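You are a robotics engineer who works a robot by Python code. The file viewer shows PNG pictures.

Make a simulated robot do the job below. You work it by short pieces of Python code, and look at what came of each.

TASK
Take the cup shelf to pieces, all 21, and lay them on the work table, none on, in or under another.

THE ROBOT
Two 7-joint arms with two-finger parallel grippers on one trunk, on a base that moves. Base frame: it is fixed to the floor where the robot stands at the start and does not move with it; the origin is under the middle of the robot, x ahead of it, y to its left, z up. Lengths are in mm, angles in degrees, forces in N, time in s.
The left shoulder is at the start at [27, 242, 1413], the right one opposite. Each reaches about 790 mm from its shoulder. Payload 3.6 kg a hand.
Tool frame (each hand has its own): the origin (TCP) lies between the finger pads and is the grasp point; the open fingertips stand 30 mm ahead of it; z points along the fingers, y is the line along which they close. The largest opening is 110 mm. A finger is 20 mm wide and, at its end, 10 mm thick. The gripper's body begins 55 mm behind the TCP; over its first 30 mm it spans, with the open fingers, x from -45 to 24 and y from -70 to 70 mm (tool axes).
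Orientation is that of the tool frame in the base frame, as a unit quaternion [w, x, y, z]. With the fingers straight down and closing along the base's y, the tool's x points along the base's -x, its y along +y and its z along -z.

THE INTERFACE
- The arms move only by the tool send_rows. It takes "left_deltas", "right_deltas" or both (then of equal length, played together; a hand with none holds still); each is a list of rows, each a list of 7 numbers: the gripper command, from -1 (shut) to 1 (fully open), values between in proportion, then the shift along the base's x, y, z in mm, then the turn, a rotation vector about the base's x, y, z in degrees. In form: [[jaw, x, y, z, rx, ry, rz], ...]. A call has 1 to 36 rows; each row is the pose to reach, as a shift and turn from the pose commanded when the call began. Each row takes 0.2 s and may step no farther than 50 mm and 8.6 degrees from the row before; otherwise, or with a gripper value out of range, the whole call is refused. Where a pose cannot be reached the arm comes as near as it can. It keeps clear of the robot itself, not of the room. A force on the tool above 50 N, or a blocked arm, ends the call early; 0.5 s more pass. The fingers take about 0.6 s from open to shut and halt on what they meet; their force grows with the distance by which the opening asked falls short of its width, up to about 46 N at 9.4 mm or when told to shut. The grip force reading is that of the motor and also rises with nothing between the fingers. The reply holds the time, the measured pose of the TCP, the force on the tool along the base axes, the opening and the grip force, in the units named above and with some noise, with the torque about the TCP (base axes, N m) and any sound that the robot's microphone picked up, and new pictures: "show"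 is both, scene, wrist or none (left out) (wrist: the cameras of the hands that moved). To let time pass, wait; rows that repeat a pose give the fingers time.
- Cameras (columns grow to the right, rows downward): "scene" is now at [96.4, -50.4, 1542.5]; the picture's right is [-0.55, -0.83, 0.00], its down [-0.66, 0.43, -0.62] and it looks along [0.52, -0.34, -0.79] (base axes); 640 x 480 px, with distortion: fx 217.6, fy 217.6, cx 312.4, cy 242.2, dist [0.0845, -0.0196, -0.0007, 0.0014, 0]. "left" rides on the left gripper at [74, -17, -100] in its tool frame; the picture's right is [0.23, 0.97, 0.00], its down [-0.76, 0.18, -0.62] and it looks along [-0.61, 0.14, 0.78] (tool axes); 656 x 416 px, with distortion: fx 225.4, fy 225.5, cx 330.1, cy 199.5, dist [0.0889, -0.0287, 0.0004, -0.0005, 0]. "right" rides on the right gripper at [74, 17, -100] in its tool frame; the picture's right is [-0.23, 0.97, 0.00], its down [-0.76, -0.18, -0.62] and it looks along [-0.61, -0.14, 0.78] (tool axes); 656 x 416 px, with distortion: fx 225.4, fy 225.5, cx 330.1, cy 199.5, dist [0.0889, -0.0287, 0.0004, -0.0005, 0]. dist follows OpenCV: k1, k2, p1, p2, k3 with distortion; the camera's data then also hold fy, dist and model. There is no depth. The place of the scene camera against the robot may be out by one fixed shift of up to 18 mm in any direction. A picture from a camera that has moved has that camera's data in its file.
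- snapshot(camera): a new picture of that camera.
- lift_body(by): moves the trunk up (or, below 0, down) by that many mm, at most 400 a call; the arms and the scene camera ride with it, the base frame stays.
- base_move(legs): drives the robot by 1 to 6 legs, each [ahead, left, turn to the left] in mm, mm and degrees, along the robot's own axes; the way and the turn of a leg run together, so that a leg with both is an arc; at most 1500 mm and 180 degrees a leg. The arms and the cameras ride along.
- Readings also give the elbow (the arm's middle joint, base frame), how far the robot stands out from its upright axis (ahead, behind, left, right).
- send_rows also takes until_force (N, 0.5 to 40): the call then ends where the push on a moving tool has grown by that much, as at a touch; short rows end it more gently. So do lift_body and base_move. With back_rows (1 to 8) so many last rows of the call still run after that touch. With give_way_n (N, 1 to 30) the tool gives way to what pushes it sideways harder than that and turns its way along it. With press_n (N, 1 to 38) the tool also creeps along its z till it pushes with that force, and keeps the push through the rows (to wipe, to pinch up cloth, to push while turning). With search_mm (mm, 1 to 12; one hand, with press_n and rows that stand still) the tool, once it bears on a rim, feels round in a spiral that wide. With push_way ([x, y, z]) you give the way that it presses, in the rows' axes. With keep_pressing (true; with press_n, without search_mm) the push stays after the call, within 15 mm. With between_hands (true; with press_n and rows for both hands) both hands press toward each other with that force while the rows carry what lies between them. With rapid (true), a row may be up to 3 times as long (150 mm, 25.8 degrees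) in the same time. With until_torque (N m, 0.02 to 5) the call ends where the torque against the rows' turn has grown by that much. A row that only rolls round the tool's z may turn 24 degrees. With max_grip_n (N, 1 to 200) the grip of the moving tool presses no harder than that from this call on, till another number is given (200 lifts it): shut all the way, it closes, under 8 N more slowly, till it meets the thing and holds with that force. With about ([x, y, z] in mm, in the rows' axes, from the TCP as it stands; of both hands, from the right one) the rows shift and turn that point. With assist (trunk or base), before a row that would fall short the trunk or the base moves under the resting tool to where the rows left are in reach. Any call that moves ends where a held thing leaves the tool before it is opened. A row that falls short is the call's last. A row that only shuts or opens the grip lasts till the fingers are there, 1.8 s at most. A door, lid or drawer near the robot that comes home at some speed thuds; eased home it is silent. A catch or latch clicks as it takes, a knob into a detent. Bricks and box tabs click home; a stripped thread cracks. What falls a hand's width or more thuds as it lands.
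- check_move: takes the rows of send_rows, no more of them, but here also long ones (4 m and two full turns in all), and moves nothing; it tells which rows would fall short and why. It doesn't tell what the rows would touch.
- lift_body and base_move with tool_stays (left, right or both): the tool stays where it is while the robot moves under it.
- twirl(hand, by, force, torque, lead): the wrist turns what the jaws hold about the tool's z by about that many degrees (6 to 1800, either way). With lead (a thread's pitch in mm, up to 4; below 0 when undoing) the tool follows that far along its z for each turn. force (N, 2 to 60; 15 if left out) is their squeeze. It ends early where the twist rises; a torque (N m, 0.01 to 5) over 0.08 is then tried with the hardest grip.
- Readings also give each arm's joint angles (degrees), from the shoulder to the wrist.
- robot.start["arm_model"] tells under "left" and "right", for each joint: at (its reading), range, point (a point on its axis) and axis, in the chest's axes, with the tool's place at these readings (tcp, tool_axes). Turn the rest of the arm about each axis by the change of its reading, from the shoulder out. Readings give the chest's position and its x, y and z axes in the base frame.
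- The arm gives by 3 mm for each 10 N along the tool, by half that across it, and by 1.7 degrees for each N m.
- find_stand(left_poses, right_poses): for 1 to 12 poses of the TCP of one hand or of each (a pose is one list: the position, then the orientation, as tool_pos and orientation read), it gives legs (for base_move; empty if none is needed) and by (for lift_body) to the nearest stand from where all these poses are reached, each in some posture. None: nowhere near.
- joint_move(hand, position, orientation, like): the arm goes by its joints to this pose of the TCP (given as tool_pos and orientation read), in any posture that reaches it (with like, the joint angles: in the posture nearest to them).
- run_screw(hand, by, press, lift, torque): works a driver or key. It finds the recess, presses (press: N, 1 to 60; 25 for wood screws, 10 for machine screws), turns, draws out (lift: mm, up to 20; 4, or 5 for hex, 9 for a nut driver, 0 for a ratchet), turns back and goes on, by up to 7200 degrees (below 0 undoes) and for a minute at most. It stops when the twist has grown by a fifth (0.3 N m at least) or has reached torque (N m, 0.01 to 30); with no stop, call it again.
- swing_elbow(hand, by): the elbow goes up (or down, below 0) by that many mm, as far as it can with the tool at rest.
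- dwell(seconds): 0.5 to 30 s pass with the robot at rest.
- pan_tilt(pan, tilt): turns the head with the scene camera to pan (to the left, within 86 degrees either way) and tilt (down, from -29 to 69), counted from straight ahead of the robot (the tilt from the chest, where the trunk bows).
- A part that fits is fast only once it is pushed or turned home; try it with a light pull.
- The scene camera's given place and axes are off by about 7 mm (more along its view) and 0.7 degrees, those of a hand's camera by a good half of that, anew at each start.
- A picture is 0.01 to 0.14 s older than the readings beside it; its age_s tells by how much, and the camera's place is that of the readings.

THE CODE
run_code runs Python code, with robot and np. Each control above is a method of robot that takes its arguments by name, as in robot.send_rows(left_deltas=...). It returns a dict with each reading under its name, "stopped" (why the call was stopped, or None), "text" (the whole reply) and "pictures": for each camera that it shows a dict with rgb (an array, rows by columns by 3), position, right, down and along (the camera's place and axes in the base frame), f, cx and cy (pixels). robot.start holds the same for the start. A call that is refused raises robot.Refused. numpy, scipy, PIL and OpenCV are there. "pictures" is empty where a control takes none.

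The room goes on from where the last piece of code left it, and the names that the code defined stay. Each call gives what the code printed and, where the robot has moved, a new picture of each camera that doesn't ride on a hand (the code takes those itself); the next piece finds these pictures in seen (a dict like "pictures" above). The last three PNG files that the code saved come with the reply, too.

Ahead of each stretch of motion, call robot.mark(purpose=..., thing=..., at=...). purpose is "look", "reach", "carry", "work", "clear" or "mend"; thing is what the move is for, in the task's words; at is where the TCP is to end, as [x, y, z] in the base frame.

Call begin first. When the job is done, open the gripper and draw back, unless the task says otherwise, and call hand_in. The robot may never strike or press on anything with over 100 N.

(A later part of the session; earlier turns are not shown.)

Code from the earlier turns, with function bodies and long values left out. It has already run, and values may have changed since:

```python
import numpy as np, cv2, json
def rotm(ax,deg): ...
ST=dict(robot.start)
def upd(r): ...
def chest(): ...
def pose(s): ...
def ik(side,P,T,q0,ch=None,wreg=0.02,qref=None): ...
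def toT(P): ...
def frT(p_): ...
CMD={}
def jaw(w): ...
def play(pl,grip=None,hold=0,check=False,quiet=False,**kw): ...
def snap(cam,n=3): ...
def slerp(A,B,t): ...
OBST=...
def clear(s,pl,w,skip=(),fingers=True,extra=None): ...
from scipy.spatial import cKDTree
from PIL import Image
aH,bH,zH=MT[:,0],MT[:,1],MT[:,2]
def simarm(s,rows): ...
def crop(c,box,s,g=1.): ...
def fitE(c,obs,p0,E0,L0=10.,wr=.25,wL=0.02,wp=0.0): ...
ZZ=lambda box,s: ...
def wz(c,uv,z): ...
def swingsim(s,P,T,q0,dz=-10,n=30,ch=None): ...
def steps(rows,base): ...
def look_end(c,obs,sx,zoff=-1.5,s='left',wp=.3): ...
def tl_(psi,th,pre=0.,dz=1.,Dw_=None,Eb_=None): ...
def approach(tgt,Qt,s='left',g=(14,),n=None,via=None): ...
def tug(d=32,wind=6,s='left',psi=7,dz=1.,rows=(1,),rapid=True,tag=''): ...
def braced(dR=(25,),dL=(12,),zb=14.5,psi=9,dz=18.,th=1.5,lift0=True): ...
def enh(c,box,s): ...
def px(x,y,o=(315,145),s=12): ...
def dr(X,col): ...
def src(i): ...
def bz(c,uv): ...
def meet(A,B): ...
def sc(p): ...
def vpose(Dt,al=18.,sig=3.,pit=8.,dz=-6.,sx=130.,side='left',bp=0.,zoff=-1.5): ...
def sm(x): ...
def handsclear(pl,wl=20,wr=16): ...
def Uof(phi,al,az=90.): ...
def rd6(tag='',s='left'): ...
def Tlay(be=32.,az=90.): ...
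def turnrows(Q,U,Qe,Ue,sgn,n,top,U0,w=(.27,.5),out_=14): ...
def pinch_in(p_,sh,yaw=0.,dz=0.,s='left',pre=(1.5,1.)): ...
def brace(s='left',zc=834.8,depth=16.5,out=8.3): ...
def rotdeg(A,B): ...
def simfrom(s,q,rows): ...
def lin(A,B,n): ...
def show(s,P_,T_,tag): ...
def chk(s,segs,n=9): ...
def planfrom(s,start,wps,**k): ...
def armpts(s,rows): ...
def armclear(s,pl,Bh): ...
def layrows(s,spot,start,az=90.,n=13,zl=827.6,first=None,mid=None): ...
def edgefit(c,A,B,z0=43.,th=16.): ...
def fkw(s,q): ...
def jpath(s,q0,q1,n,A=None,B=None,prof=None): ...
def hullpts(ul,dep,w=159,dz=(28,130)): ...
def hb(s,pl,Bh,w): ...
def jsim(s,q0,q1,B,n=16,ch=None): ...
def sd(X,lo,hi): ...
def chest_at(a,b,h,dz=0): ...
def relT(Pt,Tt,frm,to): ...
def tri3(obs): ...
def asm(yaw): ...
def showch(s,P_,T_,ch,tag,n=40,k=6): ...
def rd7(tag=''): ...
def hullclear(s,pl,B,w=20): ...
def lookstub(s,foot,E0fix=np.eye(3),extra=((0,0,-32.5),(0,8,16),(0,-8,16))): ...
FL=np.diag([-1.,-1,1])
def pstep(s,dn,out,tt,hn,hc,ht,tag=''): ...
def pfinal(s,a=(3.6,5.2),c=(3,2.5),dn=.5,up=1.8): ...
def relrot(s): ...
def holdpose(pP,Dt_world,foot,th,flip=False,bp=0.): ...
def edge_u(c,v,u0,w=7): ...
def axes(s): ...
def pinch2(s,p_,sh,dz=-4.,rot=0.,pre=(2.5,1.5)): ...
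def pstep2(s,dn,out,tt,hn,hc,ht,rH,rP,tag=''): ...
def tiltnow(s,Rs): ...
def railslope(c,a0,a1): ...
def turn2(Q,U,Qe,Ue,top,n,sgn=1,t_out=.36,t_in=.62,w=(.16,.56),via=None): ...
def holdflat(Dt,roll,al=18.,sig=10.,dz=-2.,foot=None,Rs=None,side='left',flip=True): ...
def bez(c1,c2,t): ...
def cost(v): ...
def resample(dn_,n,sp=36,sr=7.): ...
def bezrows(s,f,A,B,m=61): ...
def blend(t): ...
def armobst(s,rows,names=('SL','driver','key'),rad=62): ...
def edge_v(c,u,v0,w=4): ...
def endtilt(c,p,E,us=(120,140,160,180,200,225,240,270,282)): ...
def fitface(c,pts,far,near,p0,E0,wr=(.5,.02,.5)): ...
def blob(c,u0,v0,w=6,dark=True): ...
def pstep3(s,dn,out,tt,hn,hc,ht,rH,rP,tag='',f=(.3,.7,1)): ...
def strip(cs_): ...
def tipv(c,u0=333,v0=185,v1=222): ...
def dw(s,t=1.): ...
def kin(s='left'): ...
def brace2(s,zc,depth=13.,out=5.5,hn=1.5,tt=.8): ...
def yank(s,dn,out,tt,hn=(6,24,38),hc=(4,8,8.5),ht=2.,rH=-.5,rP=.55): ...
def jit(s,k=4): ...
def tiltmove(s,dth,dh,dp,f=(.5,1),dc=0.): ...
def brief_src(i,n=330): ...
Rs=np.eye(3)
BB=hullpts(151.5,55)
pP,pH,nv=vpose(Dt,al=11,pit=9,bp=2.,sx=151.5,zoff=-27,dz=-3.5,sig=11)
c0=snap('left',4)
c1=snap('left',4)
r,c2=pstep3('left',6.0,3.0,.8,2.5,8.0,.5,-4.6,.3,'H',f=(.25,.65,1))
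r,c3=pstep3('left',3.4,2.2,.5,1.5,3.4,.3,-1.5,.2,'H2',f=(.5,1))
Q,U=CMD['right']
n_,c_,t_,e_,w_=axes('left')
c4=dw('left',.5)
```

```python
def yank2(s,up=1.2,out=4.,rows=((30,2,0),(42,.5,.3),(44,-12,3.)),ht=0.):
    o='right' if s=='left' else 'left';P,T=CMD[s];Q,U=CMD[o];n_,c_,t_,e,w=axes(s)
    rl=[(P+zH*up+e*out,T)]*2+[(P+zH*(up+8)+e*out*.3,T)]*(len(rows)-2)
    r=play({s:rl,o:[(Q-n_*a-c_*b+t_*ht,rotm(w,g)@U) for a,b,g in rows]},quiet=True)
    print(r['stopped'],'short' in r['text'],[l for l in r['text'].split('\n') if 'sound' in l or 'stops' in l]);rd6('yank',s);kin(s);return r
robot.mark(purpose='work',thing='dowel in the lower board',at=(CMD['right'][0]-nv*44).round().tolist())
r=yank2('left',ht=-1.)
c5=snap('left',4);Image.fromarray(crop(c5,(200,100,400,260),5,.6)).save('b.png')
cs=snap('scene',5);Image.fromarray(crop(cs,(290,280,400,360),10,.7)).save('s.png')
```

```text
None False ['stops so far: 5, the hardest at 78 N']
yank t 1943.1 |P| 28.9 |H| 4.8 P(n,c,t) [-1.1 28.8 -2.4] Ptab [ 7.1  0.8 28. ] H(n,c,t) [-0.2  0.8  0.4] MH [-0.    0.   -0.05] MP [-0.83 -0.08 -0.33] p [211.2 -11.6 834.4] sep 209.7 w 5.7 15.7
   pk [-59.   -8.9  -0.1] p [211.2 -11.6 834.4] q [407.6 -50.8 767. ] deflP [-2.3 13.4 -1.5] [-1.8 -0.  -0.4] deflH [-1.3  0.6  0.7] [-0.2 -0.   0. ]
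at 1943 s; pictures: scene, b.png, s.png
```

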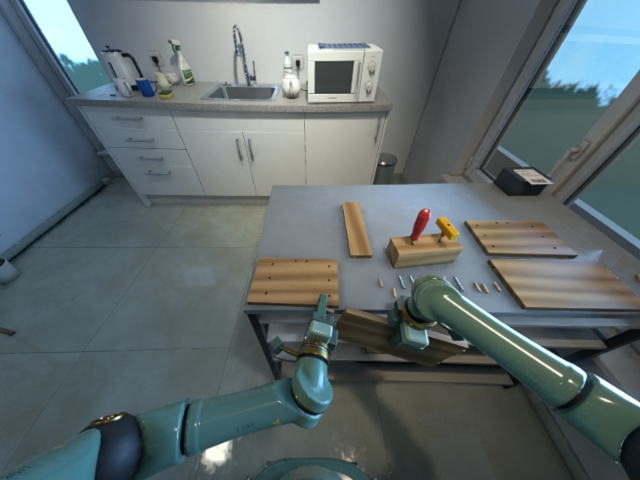

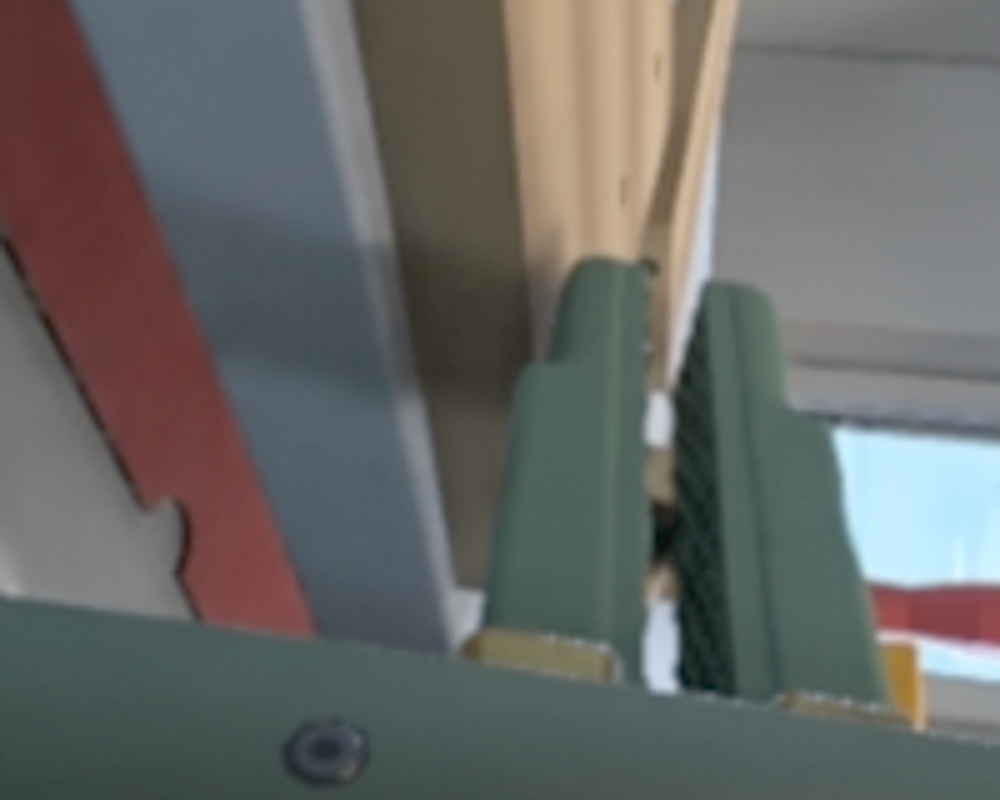

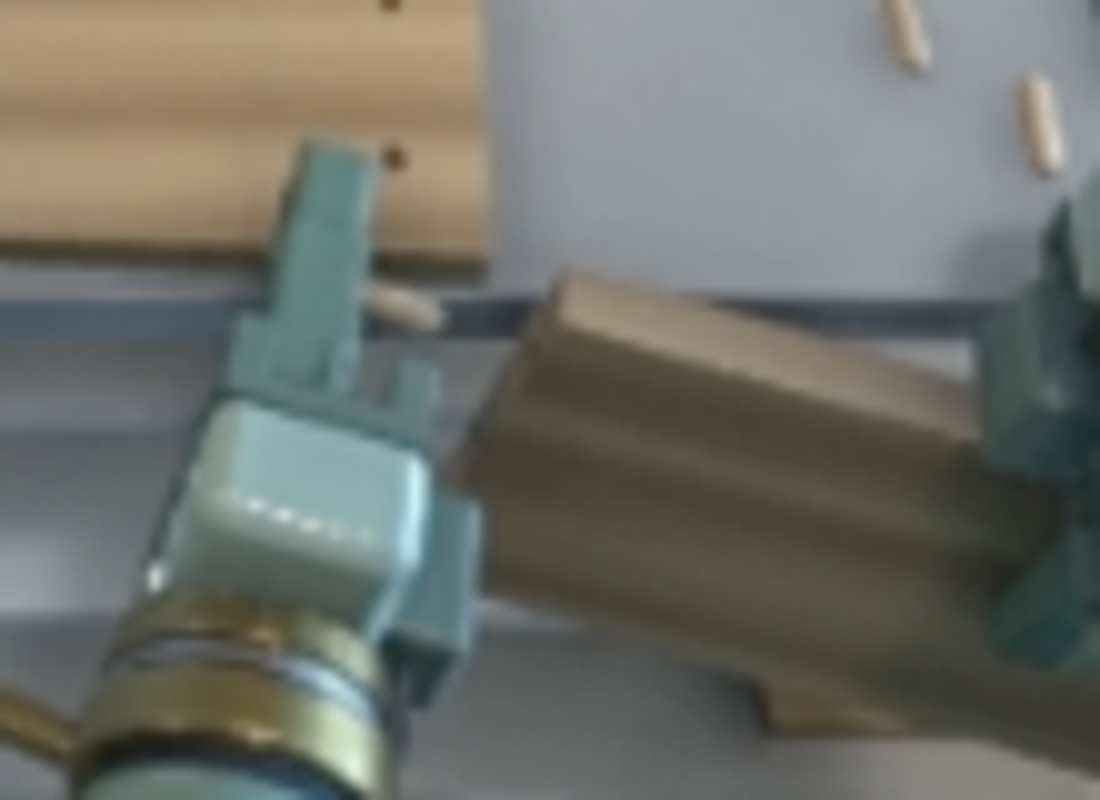

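```python
qR=np.array(ST['right_joint angles']);print(qR,toT(ST['right_elbow']).round())
FOOT2=np.array([148.7,0,-27.])
cs_=snap('scene',5);Z10=ZZ((290,280),10);print('SL FR',(wz(cs_,Z10(489,256),817)+[6.5,6,0]).round(1),(wz(cs_,Z10(5,243),817)+[6.5,6,0]).round(1))
for a_,sig,al,bp in((220,11,11,2),(245,11,11,2),(245,7,11,1),(245,7,9,1),(245,4,9,1),(245,7,11,4)):
    pP_,pH_,n_=vpose([a_,-14,835],al=al,pit=9,bp=bp,sx=148.7,zoff=-27,dz=-3.5,sig=sig);w_=np.cross(n_,pP_[1][:,1]*np.sign(pP_[1][2,1]));c_=pP_[1][:,1]*np.sign(pP_[1][2,1])
    out=[]
    for P_,T_ in((pH_[0],pH_[1]),(pH_[0]-c_*12,rotm(w_,-6)@pH_[1]),(pH_[0]-c_*13-n_*44,rotm(w_,-6)@pH_[1])):
        for q0 in(qR,qR+[-20,0,22,0,0,0,0]):
            q,e=ik('right',P_,T_,q0);out.append('%d/%.0f'%(q[0],q[6]+180))
    print(a_,sig,al,bp,out,clear('right',[(pH_[0]-c_*13-n_*44,rotm(w_,-6)@pH_[1]@FL)],16))
c_,A_=chest()
```

```text
[  28.2   37.9  -44.3   99.1   79.2 -100.9   -8.9] [ 603. -283.  980.]
SL FR [258.6   4.3 817. ] [128.2   7.1 817. ]
220 11 11 2 ['31/176', '24/173', '32/179', '25/176', '29/174', '22/170'] {'table': (9, 0), 'dowel2': (26, 0), 'shelves': (31, 0), 'screws': (36, 0)}
245 11 11 2 ['30/173', '23/170', '31/176', '24/173', '28/170', '21/167'] {'table': (9, 0), 'dowel2': (26, 0), 'screws': (31, 0), 'shelves': (31, 0)}
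245 7 11 1 ['31/168', '24/165', '32/171', '25/168', '30/165', '23/162'] {'table': (10, 0), 'dowel2': (15, 0), 'screws': (19, 0), 'shelves': (23, 0)}
245 7 9 1 ['32/170', '25/168', '33/174', '26/171', '30/168', '23/165'] {'table': (14, 0), 'dowel2': (18, 0), 'screws': (21, 0), 'shelves': (23, 0)}
245 4 9 1 ['33/166', '26/164', '34/170', '27/167', '32/163', '25/161'] {'table': (4, 0), 'screws': (12, 0), 'dowel2': (13, 0), 'shelves': (14, 0)}
245 7 11 4 ['32/168', '26/166', '34/171', '27/169', '31/165', '24/163'] {'table': (7, 0), 'dowel2': (13, 0), 'screws': (18, 0), 'shelves': (23, 0)}
at 1943 s; pictures: none, as the robot has not moved
```

```python
OBST['SLflat']=([6,5,801],[260,168,817])
P,T=CMD['left'];Q,U=CMD['right'];n_,c_v,t_,e_,w_=axes('left');Pm,Tm=pose('left')
BB=hullpts(149.3,55)
Dt2=[243,-14.5,845];pP,pH,nv=vpose(Dt2,al=11,pit=9,bp=1.5,sx=148.7,zoff=-27,dz=-3.5,sig=5.5);Pp=pP[0]+nv*17
Rs=rotm([0,1,0],-.8);FOOT2=np.array([-149.3,0,-27.])+Rs@np.array([298.,0,0])+[0,0,-2.];print(FOOT2)
Uh=pH[1]@FL@Rs.T;Qh=frT(Dt2)-Uh@FOOT2
un=[(P+(Pm-P)*.5,T),(Pm+zH*2,T)]
lay,gl=layrows('left',(337,58),un[-1],az=80,n=14,zl=828.,first=Pm+zH*22+bH*14+aH*4,mid=frT([305,42,868]))
back=planfrom('left',lay[-1],[(frT([300,18,872]),slerp(lay[-1][1],pP[1],.2)),(Pp+nv*22-bH*8+zH*5,slerp(lay[-1][1],pP[1],.9)),(Pp,pP[1])],n=13)
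pL=un+lay+back;gL=[-1]*2+gl+[jaw(20)]*13
def ownclear(s,rows,B):
    out=[]
    for (q,e,el),(P_,T_) in zip(simarm(s,rows),rows):
        w=P_-190*T_[:,2];E=frT(el);A=np.array([E+(w-E)*t for t in np.linspace(0,1,12)]);out.append(round(float(cKDTree(B@T_.T+P_).query(A)[0].min()-60)))
    return out
for top in([545,-70,1000],[590,-60,990],[600,-45,975],[620,-50,960]):
    pr=turn2(Q,U,Qh-nv*14,Uh,frT(top),34,+1,t_out=.34,t_in=.64,w=(.2,.5));pr+=planfrom('right',pr[-1],[(Qh,Uh)],n=4)
    pLL=pL+[pL[-1]]*(len(pr)-len(pL));pl={'left':pLL,'right':pr};S_=simarm('right',pr)
    print(top,steps(pr,(Q,U)),play(pl,check=True)[:200]);print('  obst',clear('right',pr[:-6],16,extra=BB),'own',min(ownclear('right',pr,BB)),'hull',min(hullclear('left',pl,BB,20)[:-4]),'arm',min(armclear('left',pl,BB)),'hands',min(handsclear(pl)),'q7',round(max(x[0][6] for x in S_)),'q4',round(max(x[0][3] for x in S_)),'err',round(max(x[1] for x in S_),1))
print(len(pL),steps(pL,(P,T)),clear('left',pL[3:],8))
```

```text
[148.67   0.   -24.84]
[545, -70, 1000] (35, np.float64(15.5)) every row is in reach
  obst {'table': (9, 31), 'SLflat': (17, 31), 'shelves': (21, 31), 'dowel2': (32, 0), 'screws': (36, 0)} own 69 hull 0 arm 16 hands 73 q7 171 q4 118 err 0.0
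[590, -60, 990] (37, np.float64(15.5)) every row is in reach
  obst {'table': (9, 31), 'SLflat': (17, 31), 'shelves': (21, 31), 'dowel2': (32, 0), 'screws': (36, 0)} own 74 hull 13 arm 59 hands 73 q7 169 q4 113 err 0.0
[600, -45, 975] (37, np.float64(15.5)) every row is in reach
  obst {'table': (8, 31), 'SLflat': (16, 31), 'shelves': (20, 31), 'dowel2': (31, 0), 'B1': (33, 19), 'block': (35, 14), 'key': (36, 14), 'screws': (36, 0)} own 74 hull 22 arm 71 hands 73 q7 168 q4 110 err 0.0
[620, -50, 960] (37, np.float64(15.5)) every row is in reach
  obst {'table': (8, 31), 'B1': (15, 18), 'SLflat': (16, 31), 'shelves': (21, 31), 'dowel1': (28, 17), 'dowel2': (31, 0), 'block': (33, 14), 'screws': (35, 0)} own 75 hull 25 arm 90 hands 73 q7 168 q4 109 err 0.0
35 (25, np.float64(8.1)) {'table': (3, 16), 'SLflat': (12, 31), 'shelves': (25, 16), 'dowel2': (28, 12)}
at 1943 s; pictures: scene
```

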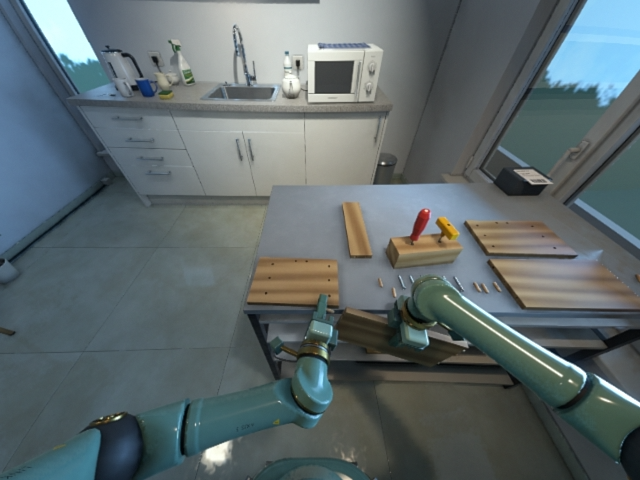

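```python
lay,gl=layrows('left',(337,58),un[-1],az=80,n=14,zl=829.3,first=Pm+zH*22+bH*14+aH*4,mid=frT([303,42,866]))
back=planfrom('left',lay[-1],[(frT([300,18,872]),slerp(lay[-1][1],pP[1],.2)),(Pp+nv*22-bH*8+zH*5,slerp(lay[-1][1],pP[1],.9)),(Pp,pP[1])],n=14)
pL=un+lay+back;gL=[-1]*2+gl+[jaw(20)]*14
pr=turn2(Q,U,Qh-nv*14-bH*3,Uh,frT([605,-48,982]),34,+1,t_out=.34,t_in=.64,w=(.2,.5));pr+=planfrom('right',pr[-1],[(Qh,Uh)],n=4)
pL+=[pL[-1]]*(len(pr)-len(pL));gL+=[gL[-1]]*(len(pr)-len(gL));pl={'left':pL,'right':pr};t=play(pl,check=True);h=hullclear('left',pl,BB@Rs.T,20);print(t,h)
if 'short' not in t and min(h[:-4])>=18:
    k=22;robot.mark(purpose='carry',thing='dowel',at=frT([337,58,829]).round().tolist())
    r=play({'left':pL[:k],'right':pr[:k]},grip={'left':gL[:k]},rapid=True,quiet=True);print(r['stopped'],'short' in r['text'],[l for l in r['text'].split('\n') if 'sound' in l]);cA=snap('left',3)
    if not r['stopped'] and 'short' not in r['text']:
        robot.mark(purpose='reach',thing='dowel in the lower board',at=Pp.round().tolist())
        r=play({'left':pL[k:],'right':pr[k:]},grip={'left':gL[k:]},rapid=True,quiet=True);print(r['stopped'],'short' in r['text'],ST['right_joint angles'],ST['left_joint angles'])
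    rd7();FOOT=FOOT2.copy()
    cL,pk,E0,Z7=lookstub('left',FOOT,Rs,extra=((0,0,51),(0,-8,20),(0,-8,80),(0,8,20),(0,8,80)))
    cs=snap('scene',4);Image.fromarray(crop(cs,(240,240,440,380),6,.7)).save('s.png')
```

```text
every row is in reach [42, 49, 55, 60, 74, 83, 88, 92, 104, 118, 136, 153, 168, 180, 192, 189, 152, 119, 94, 78, 63, 55, 50, 44, 37, 25, 24, 15, 15, 19, 22, 29, 38, 35, 24, 16, 12, 11]
at 1943 s; pictures: scene
```

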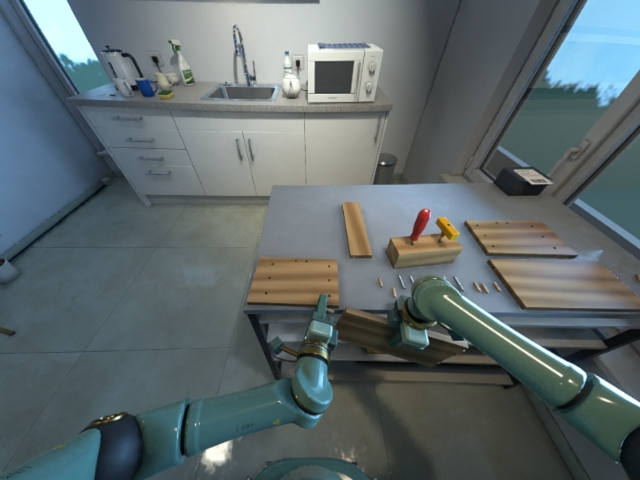

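```python
pr=turn2(Q,U,Qh-nv*14-bH*3,Uh,frT([605,-48,982]),37,+1,t_out=.33,t_in=.66,w=(.19,.5));pr+=planfrom('right',pr[-1],[(Qh,Uh)],n=4)
pL+=[pL[-1]]*(len(pr)-len(pL));gL+=[gL[-1]]*(len(pr)-len(gL));pl={'left':pL,'right':pr};t=play(pl,check=True);h=hullclear('left',pl,BB@Rs.T,20);print(t,h[20:],clear('right',pr[:-6],16,extra=BB))
if 'short' not in t and min(h[:-4])>=18:
    k=22;robot.mark(purpose='carry',thing='dowel',at=frT([337,58,829]).round().tolist())
    r=play({'left':pL[:k],'right':pr[:k]},grip={'left':gL[:k]},rapid=True,quiet=True);print(r['stopped'],'short' in r['text'],[l for l in r['text'].split('\n') if 'sound' in l]);cA=snap('left',3)
    if not r['stopped'] and 'short' not in r['text']:
        robot.mark(purpose='reach',thing='dowel in the lower board',at=Pp.round().tolist())
        r=play({'left':pL[k:],'right':pr[k:]},grip={'left':gL[k:]},rapid=True,quiet=True);print(r['stopped'],'short' in r['text'],ST['right_joint angles'],ST['left_joint angles'])
    rd7();FOOT=FOOT2.copy()
    cL,pk,E0,Z7=lookstub('left',FOOT,Rs,extra=((0,0,51),(0,-8,20),(0,-8,80),(0,8,20),(0,8,80)))
    cs=snap('scene',4);Image.fromarray(crop(cs,(240,240,440,380),6,.7)).save('s.png')
```

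```text
every row is in reach [84, 65, 61, 67, 79, 81, 79, 69, 62, 64, 57, 54, 56, 47, 32, 23, 22, 21, 16, 12, 11] {'table': (11, 34), 'SLflat': (19, 34), 'shelves': (23, 34), 'dowel2': (31, 0), 'screws': (36, 0), 'B1': (38, 20), 'block': (39, 15)}
None False []
None False [43.5, 41.7, -61.1, 97.5, 87.2, -90.9, 168.1] [28.2, 7.8, -78.3, 88.8, -34.1, -85.4, 14.5]
 1953.3 R [ 0.8  0.4 -5.2] [-0.01 -0.04 -0.02] L [-0.2 -0.1 -0.4] [ 0.01 -0.03  0.  ] pR [382.5 -28.4 791. ] pL [214.4  -7.6 847.5] w 20.0 15.7
pk [-28.5   2.4  -4.9]
(0, 0, 0) [1068.  637.]
(10, 0, 0) [1090.  561.]
(0, 0, 51) [520. 498.]
(0, -8, 20) [831. 646.]
(0, -8, 80) [133. 475.]
(0, 8, 20) [879. 525.]
(0, 8, 80) [245. 365.]
at 1953 s; pictures: scene, a.png, s.png
```

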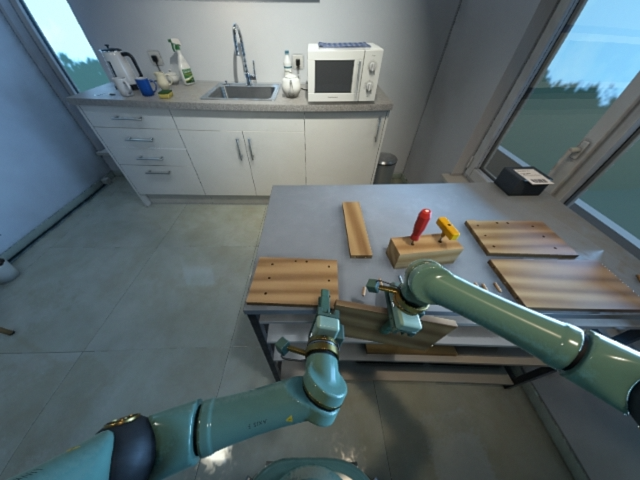

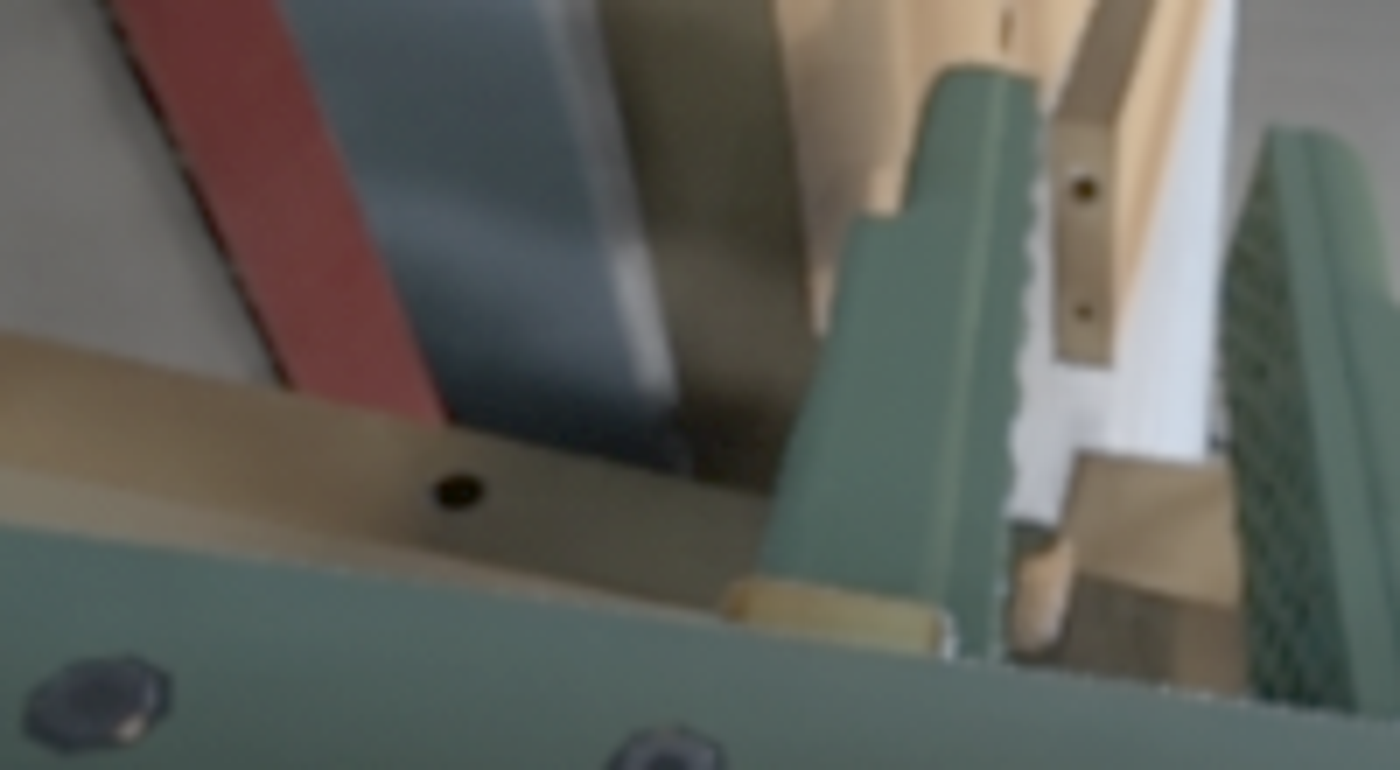

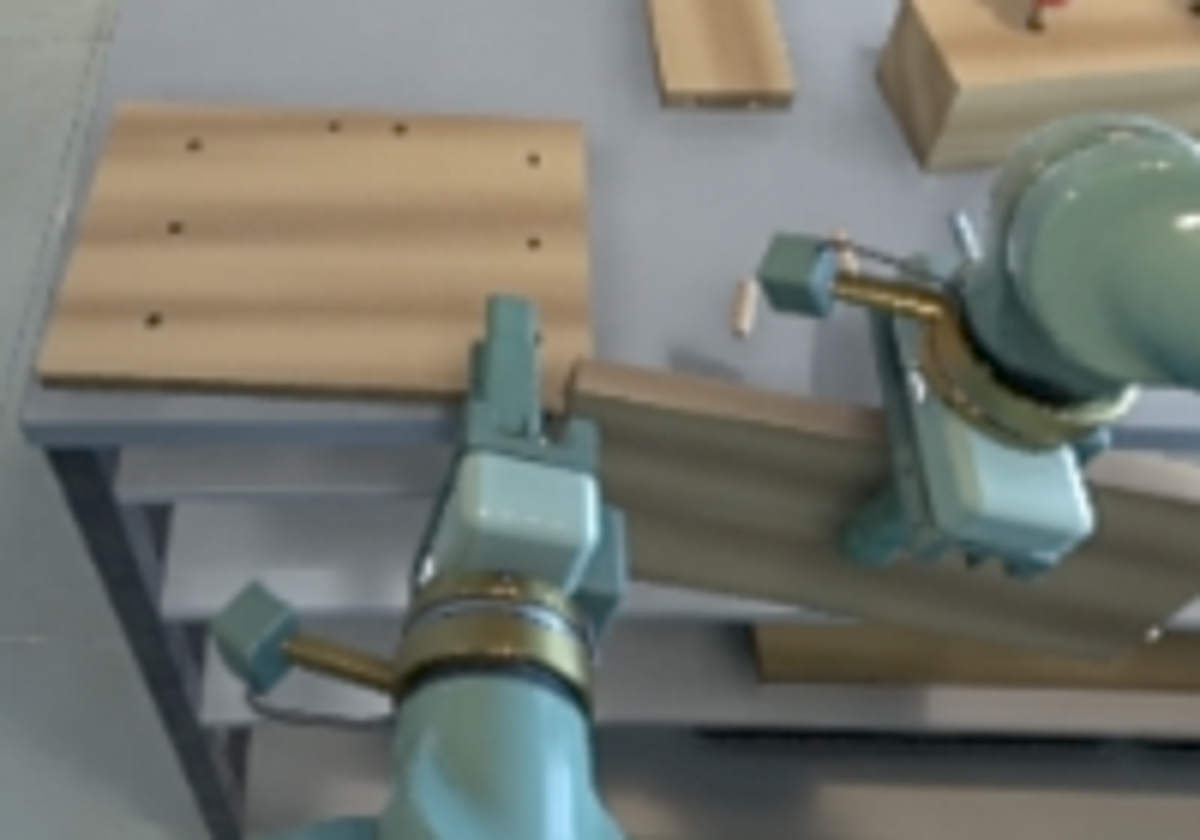

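```python
Z6=ZZ((240,240),6);print('dowel',(wz(cs,Z6(744,308),805)+[6.5,6,0]).round(1),'SL',[(wz(cs,Z6(*u),817)+[6.5,6,0]).round(1).tolist() for u in((40,373),(119,103),(583,122),(460,393))])
obs=[(('tip',0,0,0),Z7(1036,538)),([0,0,0],Z7(1017,622)),([0,0,51],Z7(457,492))]
E0b=rotm([0,0,1],-2.4)@E0
p_,E_,L_=fitE(cL,obs,pk+[2.5,-4.5,0],E0b,L0=10.3,wL=.3,wp=.2,wr=.2)
Pm,Tm=cL['tool'];Qm,Um=pose('right');print('foot',toT(Pm+Tm@p_).round(1),'in holder',(Um.T@(Pm+Tm@(p_+[-2,-1.7,.5])-Qm)).round(1),'edge',[wz(cL,Z7(*q),817).round(1).tolist() for q in[(775,2),(812,330)]])
Zb=ZZ((170,140),7);fitface(cL,[((0,0,51),Zb(457,492)),((0,0,0),Zb(1017,622))],[Zb(*u) for u in((0,330),(290,390),(450,427),(770,497),(1150,587))],[Zb(*u) for u in((0,462),(300,527),(600,592))],p_,E0)
Q,U=CMD['right'];n_,c_v,t_,e_,w_=axes('left')
seq=[(Q+nv*3+zH*2,U),(Q-zH*9,U),(Q-zH*9-c_v*10,rotm(w_,-6)@U),(Q-zH*9-c_v*20,rotm(w_,-12)@U),(Q-zH*9-c_v*21-n_*30,rotm(w_,-12)@U),(Q-zH*9-c_v*20-n_*42,rotm(w_,-12)@U)]
print(play({'right':seq},check=True),[x[0].round().astype(int).tolist() for x in simarm('right',seq)][2:],clear('right',seq,16))
for o in swingsim('right',*CMD['right'],np.array(ST['right_joint angles']),dz=-20,n=5): print(o)
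```

```text
dowel [335.8  57.2 805. ] SL [[9.3, 14.3, 817.0], [16.3, 173.5, 817.0], [265.6, 162.1, 817.0], [198.5, 4.7, 817.0]]
p [-26.6  -2.6  -5.9] rot [ 0.1 -0.   0.9] L 10.6 res [-0.1  0.   0.1 -0.   0.   0. ]
foot [239.5 -16.3 840.9] in holder [148.6  -1.4 -18.3] edge [[193.0, 6.7, 817.0], [225.2, 3.5, 817.0]]
p [-26.3  -2.7  -5.8] rot [-0.13 -2.17  0.57] axis in tool [-2.34  0.65] res [ 0.1  0.1 -0.  -0.4 -0.5  0.1 -0.   0.3 -0.1  0.1  0.2  0.3]
every row is in reach [[44, 39, -64, 95, 83, -94, 171], [31, 27, -44, 93, 75, -115, 171], [29, 31, -42, 93, 74, -111, 167], [29, 32, -42, 93, 74, -110, 166]] {'table': (4, 1), 'dowel2': (10, 4), 'shelves': (13, 1), 'screws': (15, 4)}
(array([ 37.,  39., -52.,  98.,  85., -97., 168.]), array([ 605., -250., 1004.]), np.float64(0.0))
(array([  32.,   35.,  -43.,   98.,   84., -103.,  167.]), array([ 590., -263.,  984.]), np.float64(0.0))
(array([  27.,   30.,  -35.,   98.,   82., -111.,  166.]), array([ 569., -277.,  964.]), np.float64(0.0))
(array([  23.,   23.,  -25.,   98.,   79., -119.,  164.]), array([ 540., -290.,  944.]), np.float64(0.0))
(array([  19.,   13.,  -14.,   98.,   74., -129.,  160.]), array([ 491., -304.,  924.]), np.float64(0.0))
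at 1953 s; pictures: scene
```

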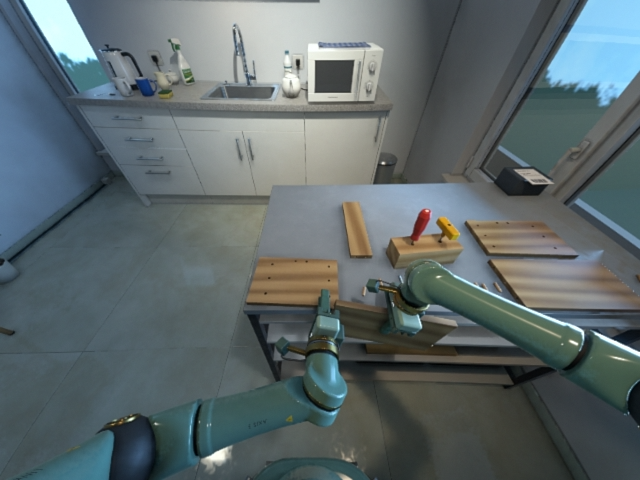

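```python
robot.mark(purpose='reach',thing='dowel in the lower board',at=(CMD['left'][0]-nv*17).round().tolist())
q0=pose('right')[0].copy();r=upd(robot.swing_elbow(hand='right',by=-62));print(r['stopped'],ST['right_joint angles'],(toT(pose('right')[0])-toT(q0)).round(1),(CMD['right'][0]-pose('right')[0]).round(1))
FOOT=np.array([148.6,-1.,-18.5]);Rs=rotm([0,1,0],-3.3);tiltnow('left',Rs)
cL,pk,E0,Z7=lookstub('left',FOOT,Rs,extra=((0,0,51),));print(blob(cL,235,210,7),np.array(Zb(457,492)))
```

```text
None [26.5, 29.1, -33.3, 97.8, 81.6, -112.1, 166.0] [-1.   0.1 -1.1] [ 1.1 -0.7  0.4]
   tilt c -2.5 t 0.4
pk [-27.9  -4.7  -4.1]
(0, 0, 0) [994. 614.]
(10, 0, 0) [1008.  535.]
(0, 0, 51) [442. 489.]
(np.float64(234.23), np.float64(209.3)) [234.86 209.86]
at 1955 s; pictures: scene, a.png
```

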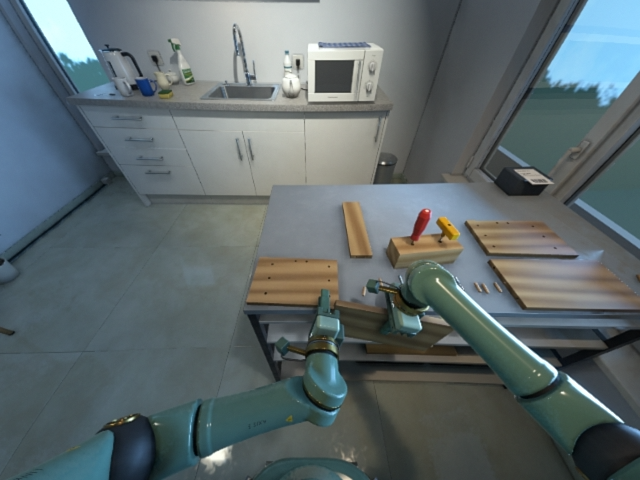

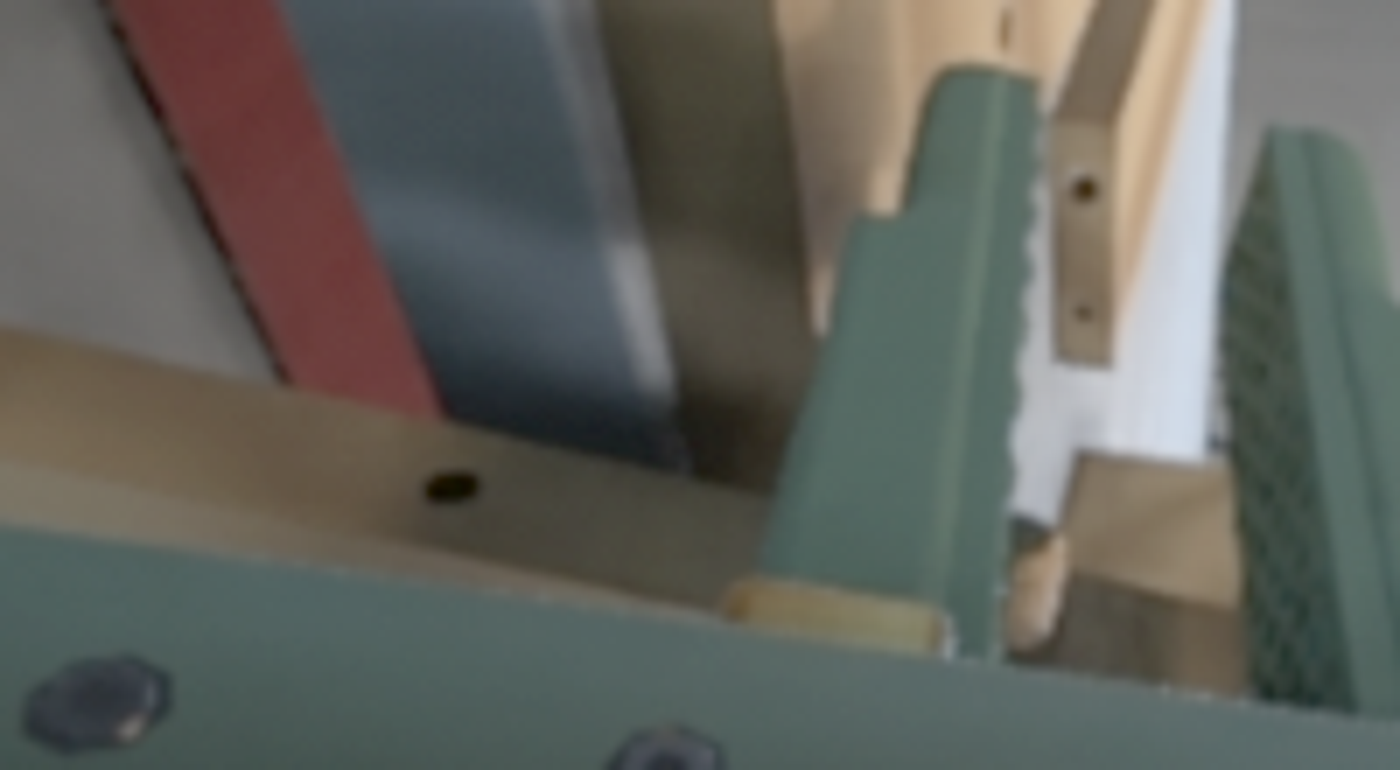

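```python
import inspect
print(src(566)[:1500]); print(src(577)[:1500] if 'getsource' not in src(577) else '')
cL,pk,E0,Z7=lookstub('left',FOOT,Rs,extra=((0,0,51),))
cs=snap('scene',4);Image.fromarray(crop(cs,(200,200,520,440),4,.7)).save('s.png')
rd7();print(ST['right_joint angles'],ST['left_joint angles'],p_)
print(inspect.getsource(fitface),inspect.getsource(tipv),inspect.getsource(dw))
```

```text
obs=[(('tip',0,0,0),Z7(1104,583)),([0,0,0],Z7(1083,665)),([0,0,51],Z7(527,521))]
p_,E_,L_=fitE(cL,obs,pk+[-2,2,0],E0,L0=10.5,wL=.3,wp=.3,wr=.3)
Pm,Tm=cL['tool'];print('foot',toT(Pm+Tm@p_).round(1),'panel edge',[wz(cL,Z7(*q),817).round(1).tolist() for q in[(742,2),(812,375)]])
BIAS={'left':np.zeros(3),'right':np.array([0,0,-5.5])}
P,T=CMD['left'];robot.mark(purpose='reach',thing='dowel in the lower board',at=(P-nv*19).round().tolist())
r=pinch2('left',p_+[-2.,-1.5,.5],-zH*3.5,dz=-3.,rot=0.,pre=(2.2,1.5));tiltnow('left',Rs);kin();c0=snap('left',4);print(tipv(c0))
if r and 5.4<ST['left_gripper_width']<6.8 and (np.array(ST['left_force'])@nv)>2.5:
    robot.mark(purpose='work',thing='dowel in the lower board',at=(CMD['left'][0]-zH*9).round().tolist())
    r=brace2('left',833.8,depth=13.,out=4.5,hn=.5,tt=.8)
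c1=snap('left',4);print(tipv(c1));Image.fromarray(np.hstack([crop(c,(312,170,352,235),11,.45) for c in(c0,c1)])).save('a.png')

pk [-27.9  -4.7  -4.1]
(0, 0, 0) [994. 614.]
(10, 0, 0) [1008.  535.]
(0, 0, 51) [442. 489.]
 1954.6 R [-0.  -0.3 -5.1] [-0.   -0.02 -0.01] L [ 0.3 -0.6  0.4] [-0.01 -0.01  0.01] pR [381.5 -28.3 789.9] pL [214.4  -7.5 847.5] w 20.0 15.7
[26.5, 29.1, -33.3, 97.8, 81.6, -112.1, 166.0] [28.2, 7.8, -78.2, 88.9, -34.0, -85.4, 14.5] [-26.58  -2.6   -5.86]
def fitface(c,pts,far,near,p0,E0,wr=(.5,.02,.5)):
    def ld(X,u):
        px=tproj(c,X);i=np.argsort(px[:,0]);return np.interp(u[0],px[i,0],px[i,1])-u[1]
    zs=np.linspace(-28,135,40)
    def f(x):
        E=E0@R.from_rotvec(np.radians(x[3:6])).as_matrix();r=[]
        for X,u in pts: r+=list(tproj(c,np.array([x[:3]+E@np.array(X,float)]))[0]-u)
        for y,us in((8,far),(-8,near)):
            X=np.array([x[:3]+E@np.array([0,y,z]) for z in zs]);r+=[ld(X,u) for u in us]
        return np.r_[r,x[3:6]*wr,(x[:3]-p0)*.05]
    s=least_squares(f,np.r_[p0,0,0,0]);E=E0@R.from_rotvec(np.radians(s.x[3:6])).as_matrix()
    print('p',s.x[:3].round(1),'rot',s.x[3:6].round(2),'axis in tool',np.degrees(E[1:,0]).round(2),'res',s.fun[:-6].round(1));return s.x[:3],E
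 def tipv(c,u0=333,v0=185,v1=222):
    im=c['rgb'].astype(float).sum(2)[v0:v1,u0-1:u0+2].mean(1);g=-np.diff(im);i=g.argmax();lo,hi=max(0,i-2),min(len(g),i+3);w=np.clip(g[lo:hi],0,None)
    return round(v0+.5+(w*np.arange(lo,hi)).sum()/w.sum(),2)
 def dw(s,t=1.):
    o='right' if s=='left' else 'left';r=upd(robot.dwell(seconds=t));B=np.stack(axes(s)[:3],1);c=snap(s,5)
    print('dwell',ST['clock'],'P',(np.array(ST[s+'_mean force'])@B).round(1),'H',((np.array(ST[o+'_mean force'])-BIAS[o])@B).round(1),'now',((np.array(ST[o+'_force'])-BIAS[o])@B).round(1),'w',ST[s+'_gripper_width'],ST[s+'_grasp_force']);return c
at 1955 s; pictures: a.png, s.png
```

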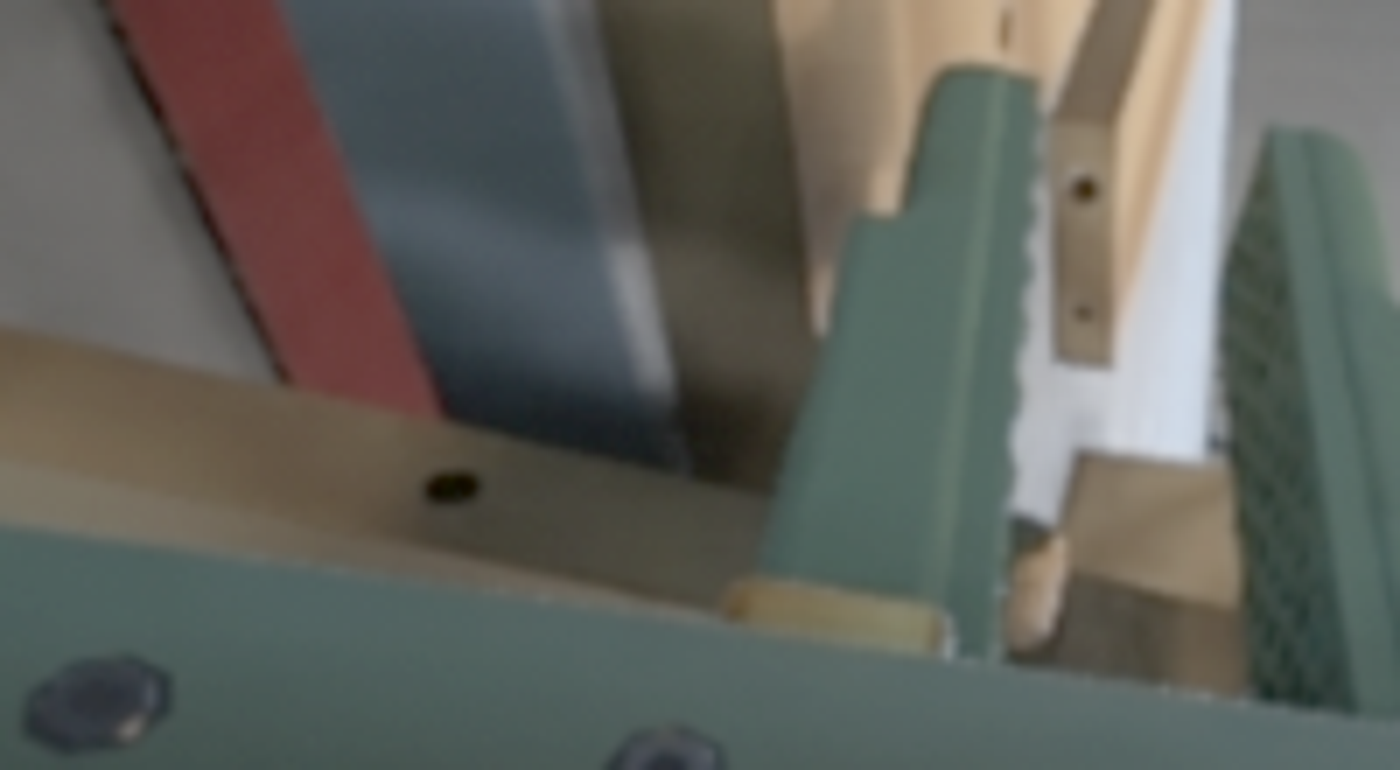

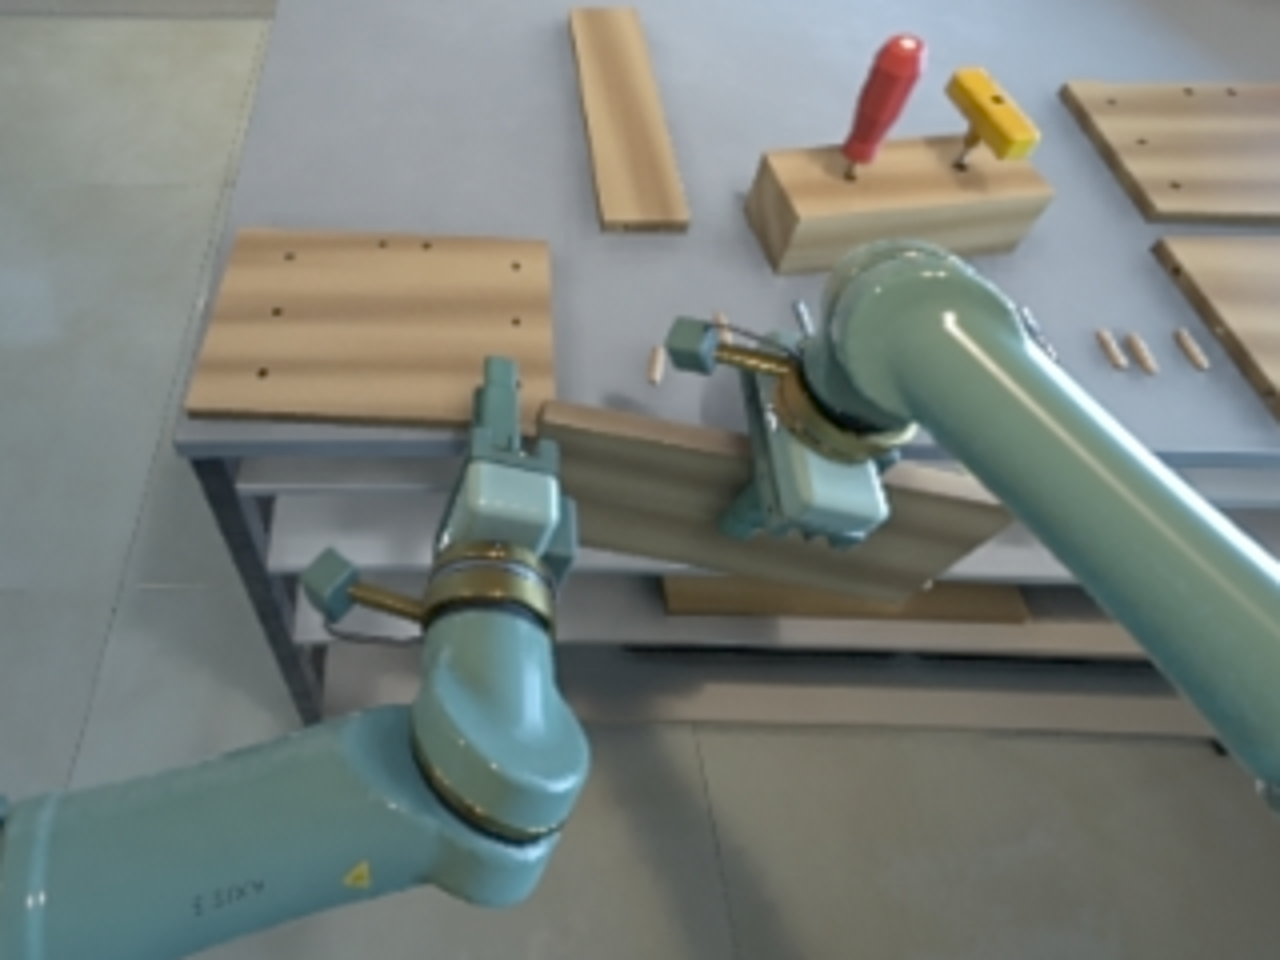

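```python
obs=[(('tip',0,0,0),Z7(1047,540)),([0,0,0],Z7(1027,623)),([0,0,51],Z7(452,488))]
E0b=rotm([0,0,1],-2.4)@E0
p_,E_,L_=fitE(cL,obs,pk+[2,1.5,-.5],E0b,L0=10.3,wL=.3,wp=.2,wr=.2)
Pm,Tm=cL['tool'];Qm,Um=pose('right');print('foot',toT(Pm+Tm@p_).round(1),'in holder',(Um.T@(Pm+Tm@(p_+[-2,-1.5,.5])-Qm)).round(1))
print('SL edge',[wz(cL,Z7(*q),817).round(1).tolist() for q in[(775,2),(812,330)]])
tiltnow('left',Rs);kin()
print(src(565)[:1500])
Image.fromarray(crop(cL,(290,180,360,250),14,.5)).save('a.png')
```

```text
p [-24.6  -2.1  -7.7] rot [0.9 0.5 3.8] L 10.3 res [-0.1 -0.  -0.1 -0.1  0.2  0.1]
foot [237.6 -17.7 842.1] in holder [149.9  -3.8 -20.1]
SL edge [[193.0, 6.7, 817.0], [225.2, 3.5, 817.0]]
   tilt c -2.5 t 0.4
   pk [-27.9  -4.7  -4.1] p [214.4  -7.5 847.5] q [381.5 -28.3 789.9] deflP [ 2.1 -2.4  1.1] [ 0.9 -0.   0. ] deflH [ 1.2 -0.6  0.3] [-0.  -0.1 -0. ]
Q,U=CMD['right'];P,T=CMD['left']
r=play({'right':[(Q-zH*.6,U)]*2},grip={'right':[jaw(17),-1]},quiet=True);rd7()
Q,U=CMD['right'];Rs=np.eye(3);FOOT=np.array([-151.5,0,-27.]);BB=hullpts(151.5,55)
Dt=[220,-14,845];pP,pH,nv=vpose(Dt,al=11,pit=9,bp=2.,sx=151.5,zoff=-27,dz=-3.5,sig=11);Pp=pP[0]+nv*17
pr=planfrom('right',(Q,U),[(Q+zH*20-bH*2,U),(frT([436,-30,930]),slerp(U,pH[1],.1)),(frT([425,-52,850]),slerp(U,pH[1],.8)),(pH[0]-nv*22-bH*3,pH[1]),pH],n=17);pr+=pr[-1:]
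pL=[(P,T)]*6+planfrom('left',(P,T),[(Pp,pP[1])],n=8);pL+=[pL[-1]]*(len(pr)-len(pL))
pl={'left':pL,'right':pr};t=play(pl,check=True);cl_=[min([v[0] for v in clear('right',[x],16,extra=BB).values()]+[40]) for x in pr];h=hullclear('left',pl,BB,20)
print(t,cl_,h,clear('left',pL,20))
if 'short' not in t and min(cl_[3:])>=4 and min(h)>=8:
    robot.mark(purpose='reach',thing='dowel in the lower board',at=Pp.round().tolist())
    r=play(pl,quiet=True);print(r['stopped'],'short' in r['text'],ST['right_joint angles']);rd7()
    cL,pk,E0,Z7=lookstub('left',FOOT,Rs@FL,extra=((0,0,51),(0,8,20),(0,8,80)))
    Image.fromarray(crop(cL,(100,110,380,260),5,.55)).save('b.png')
at 1955 s; pictures: a.png
```

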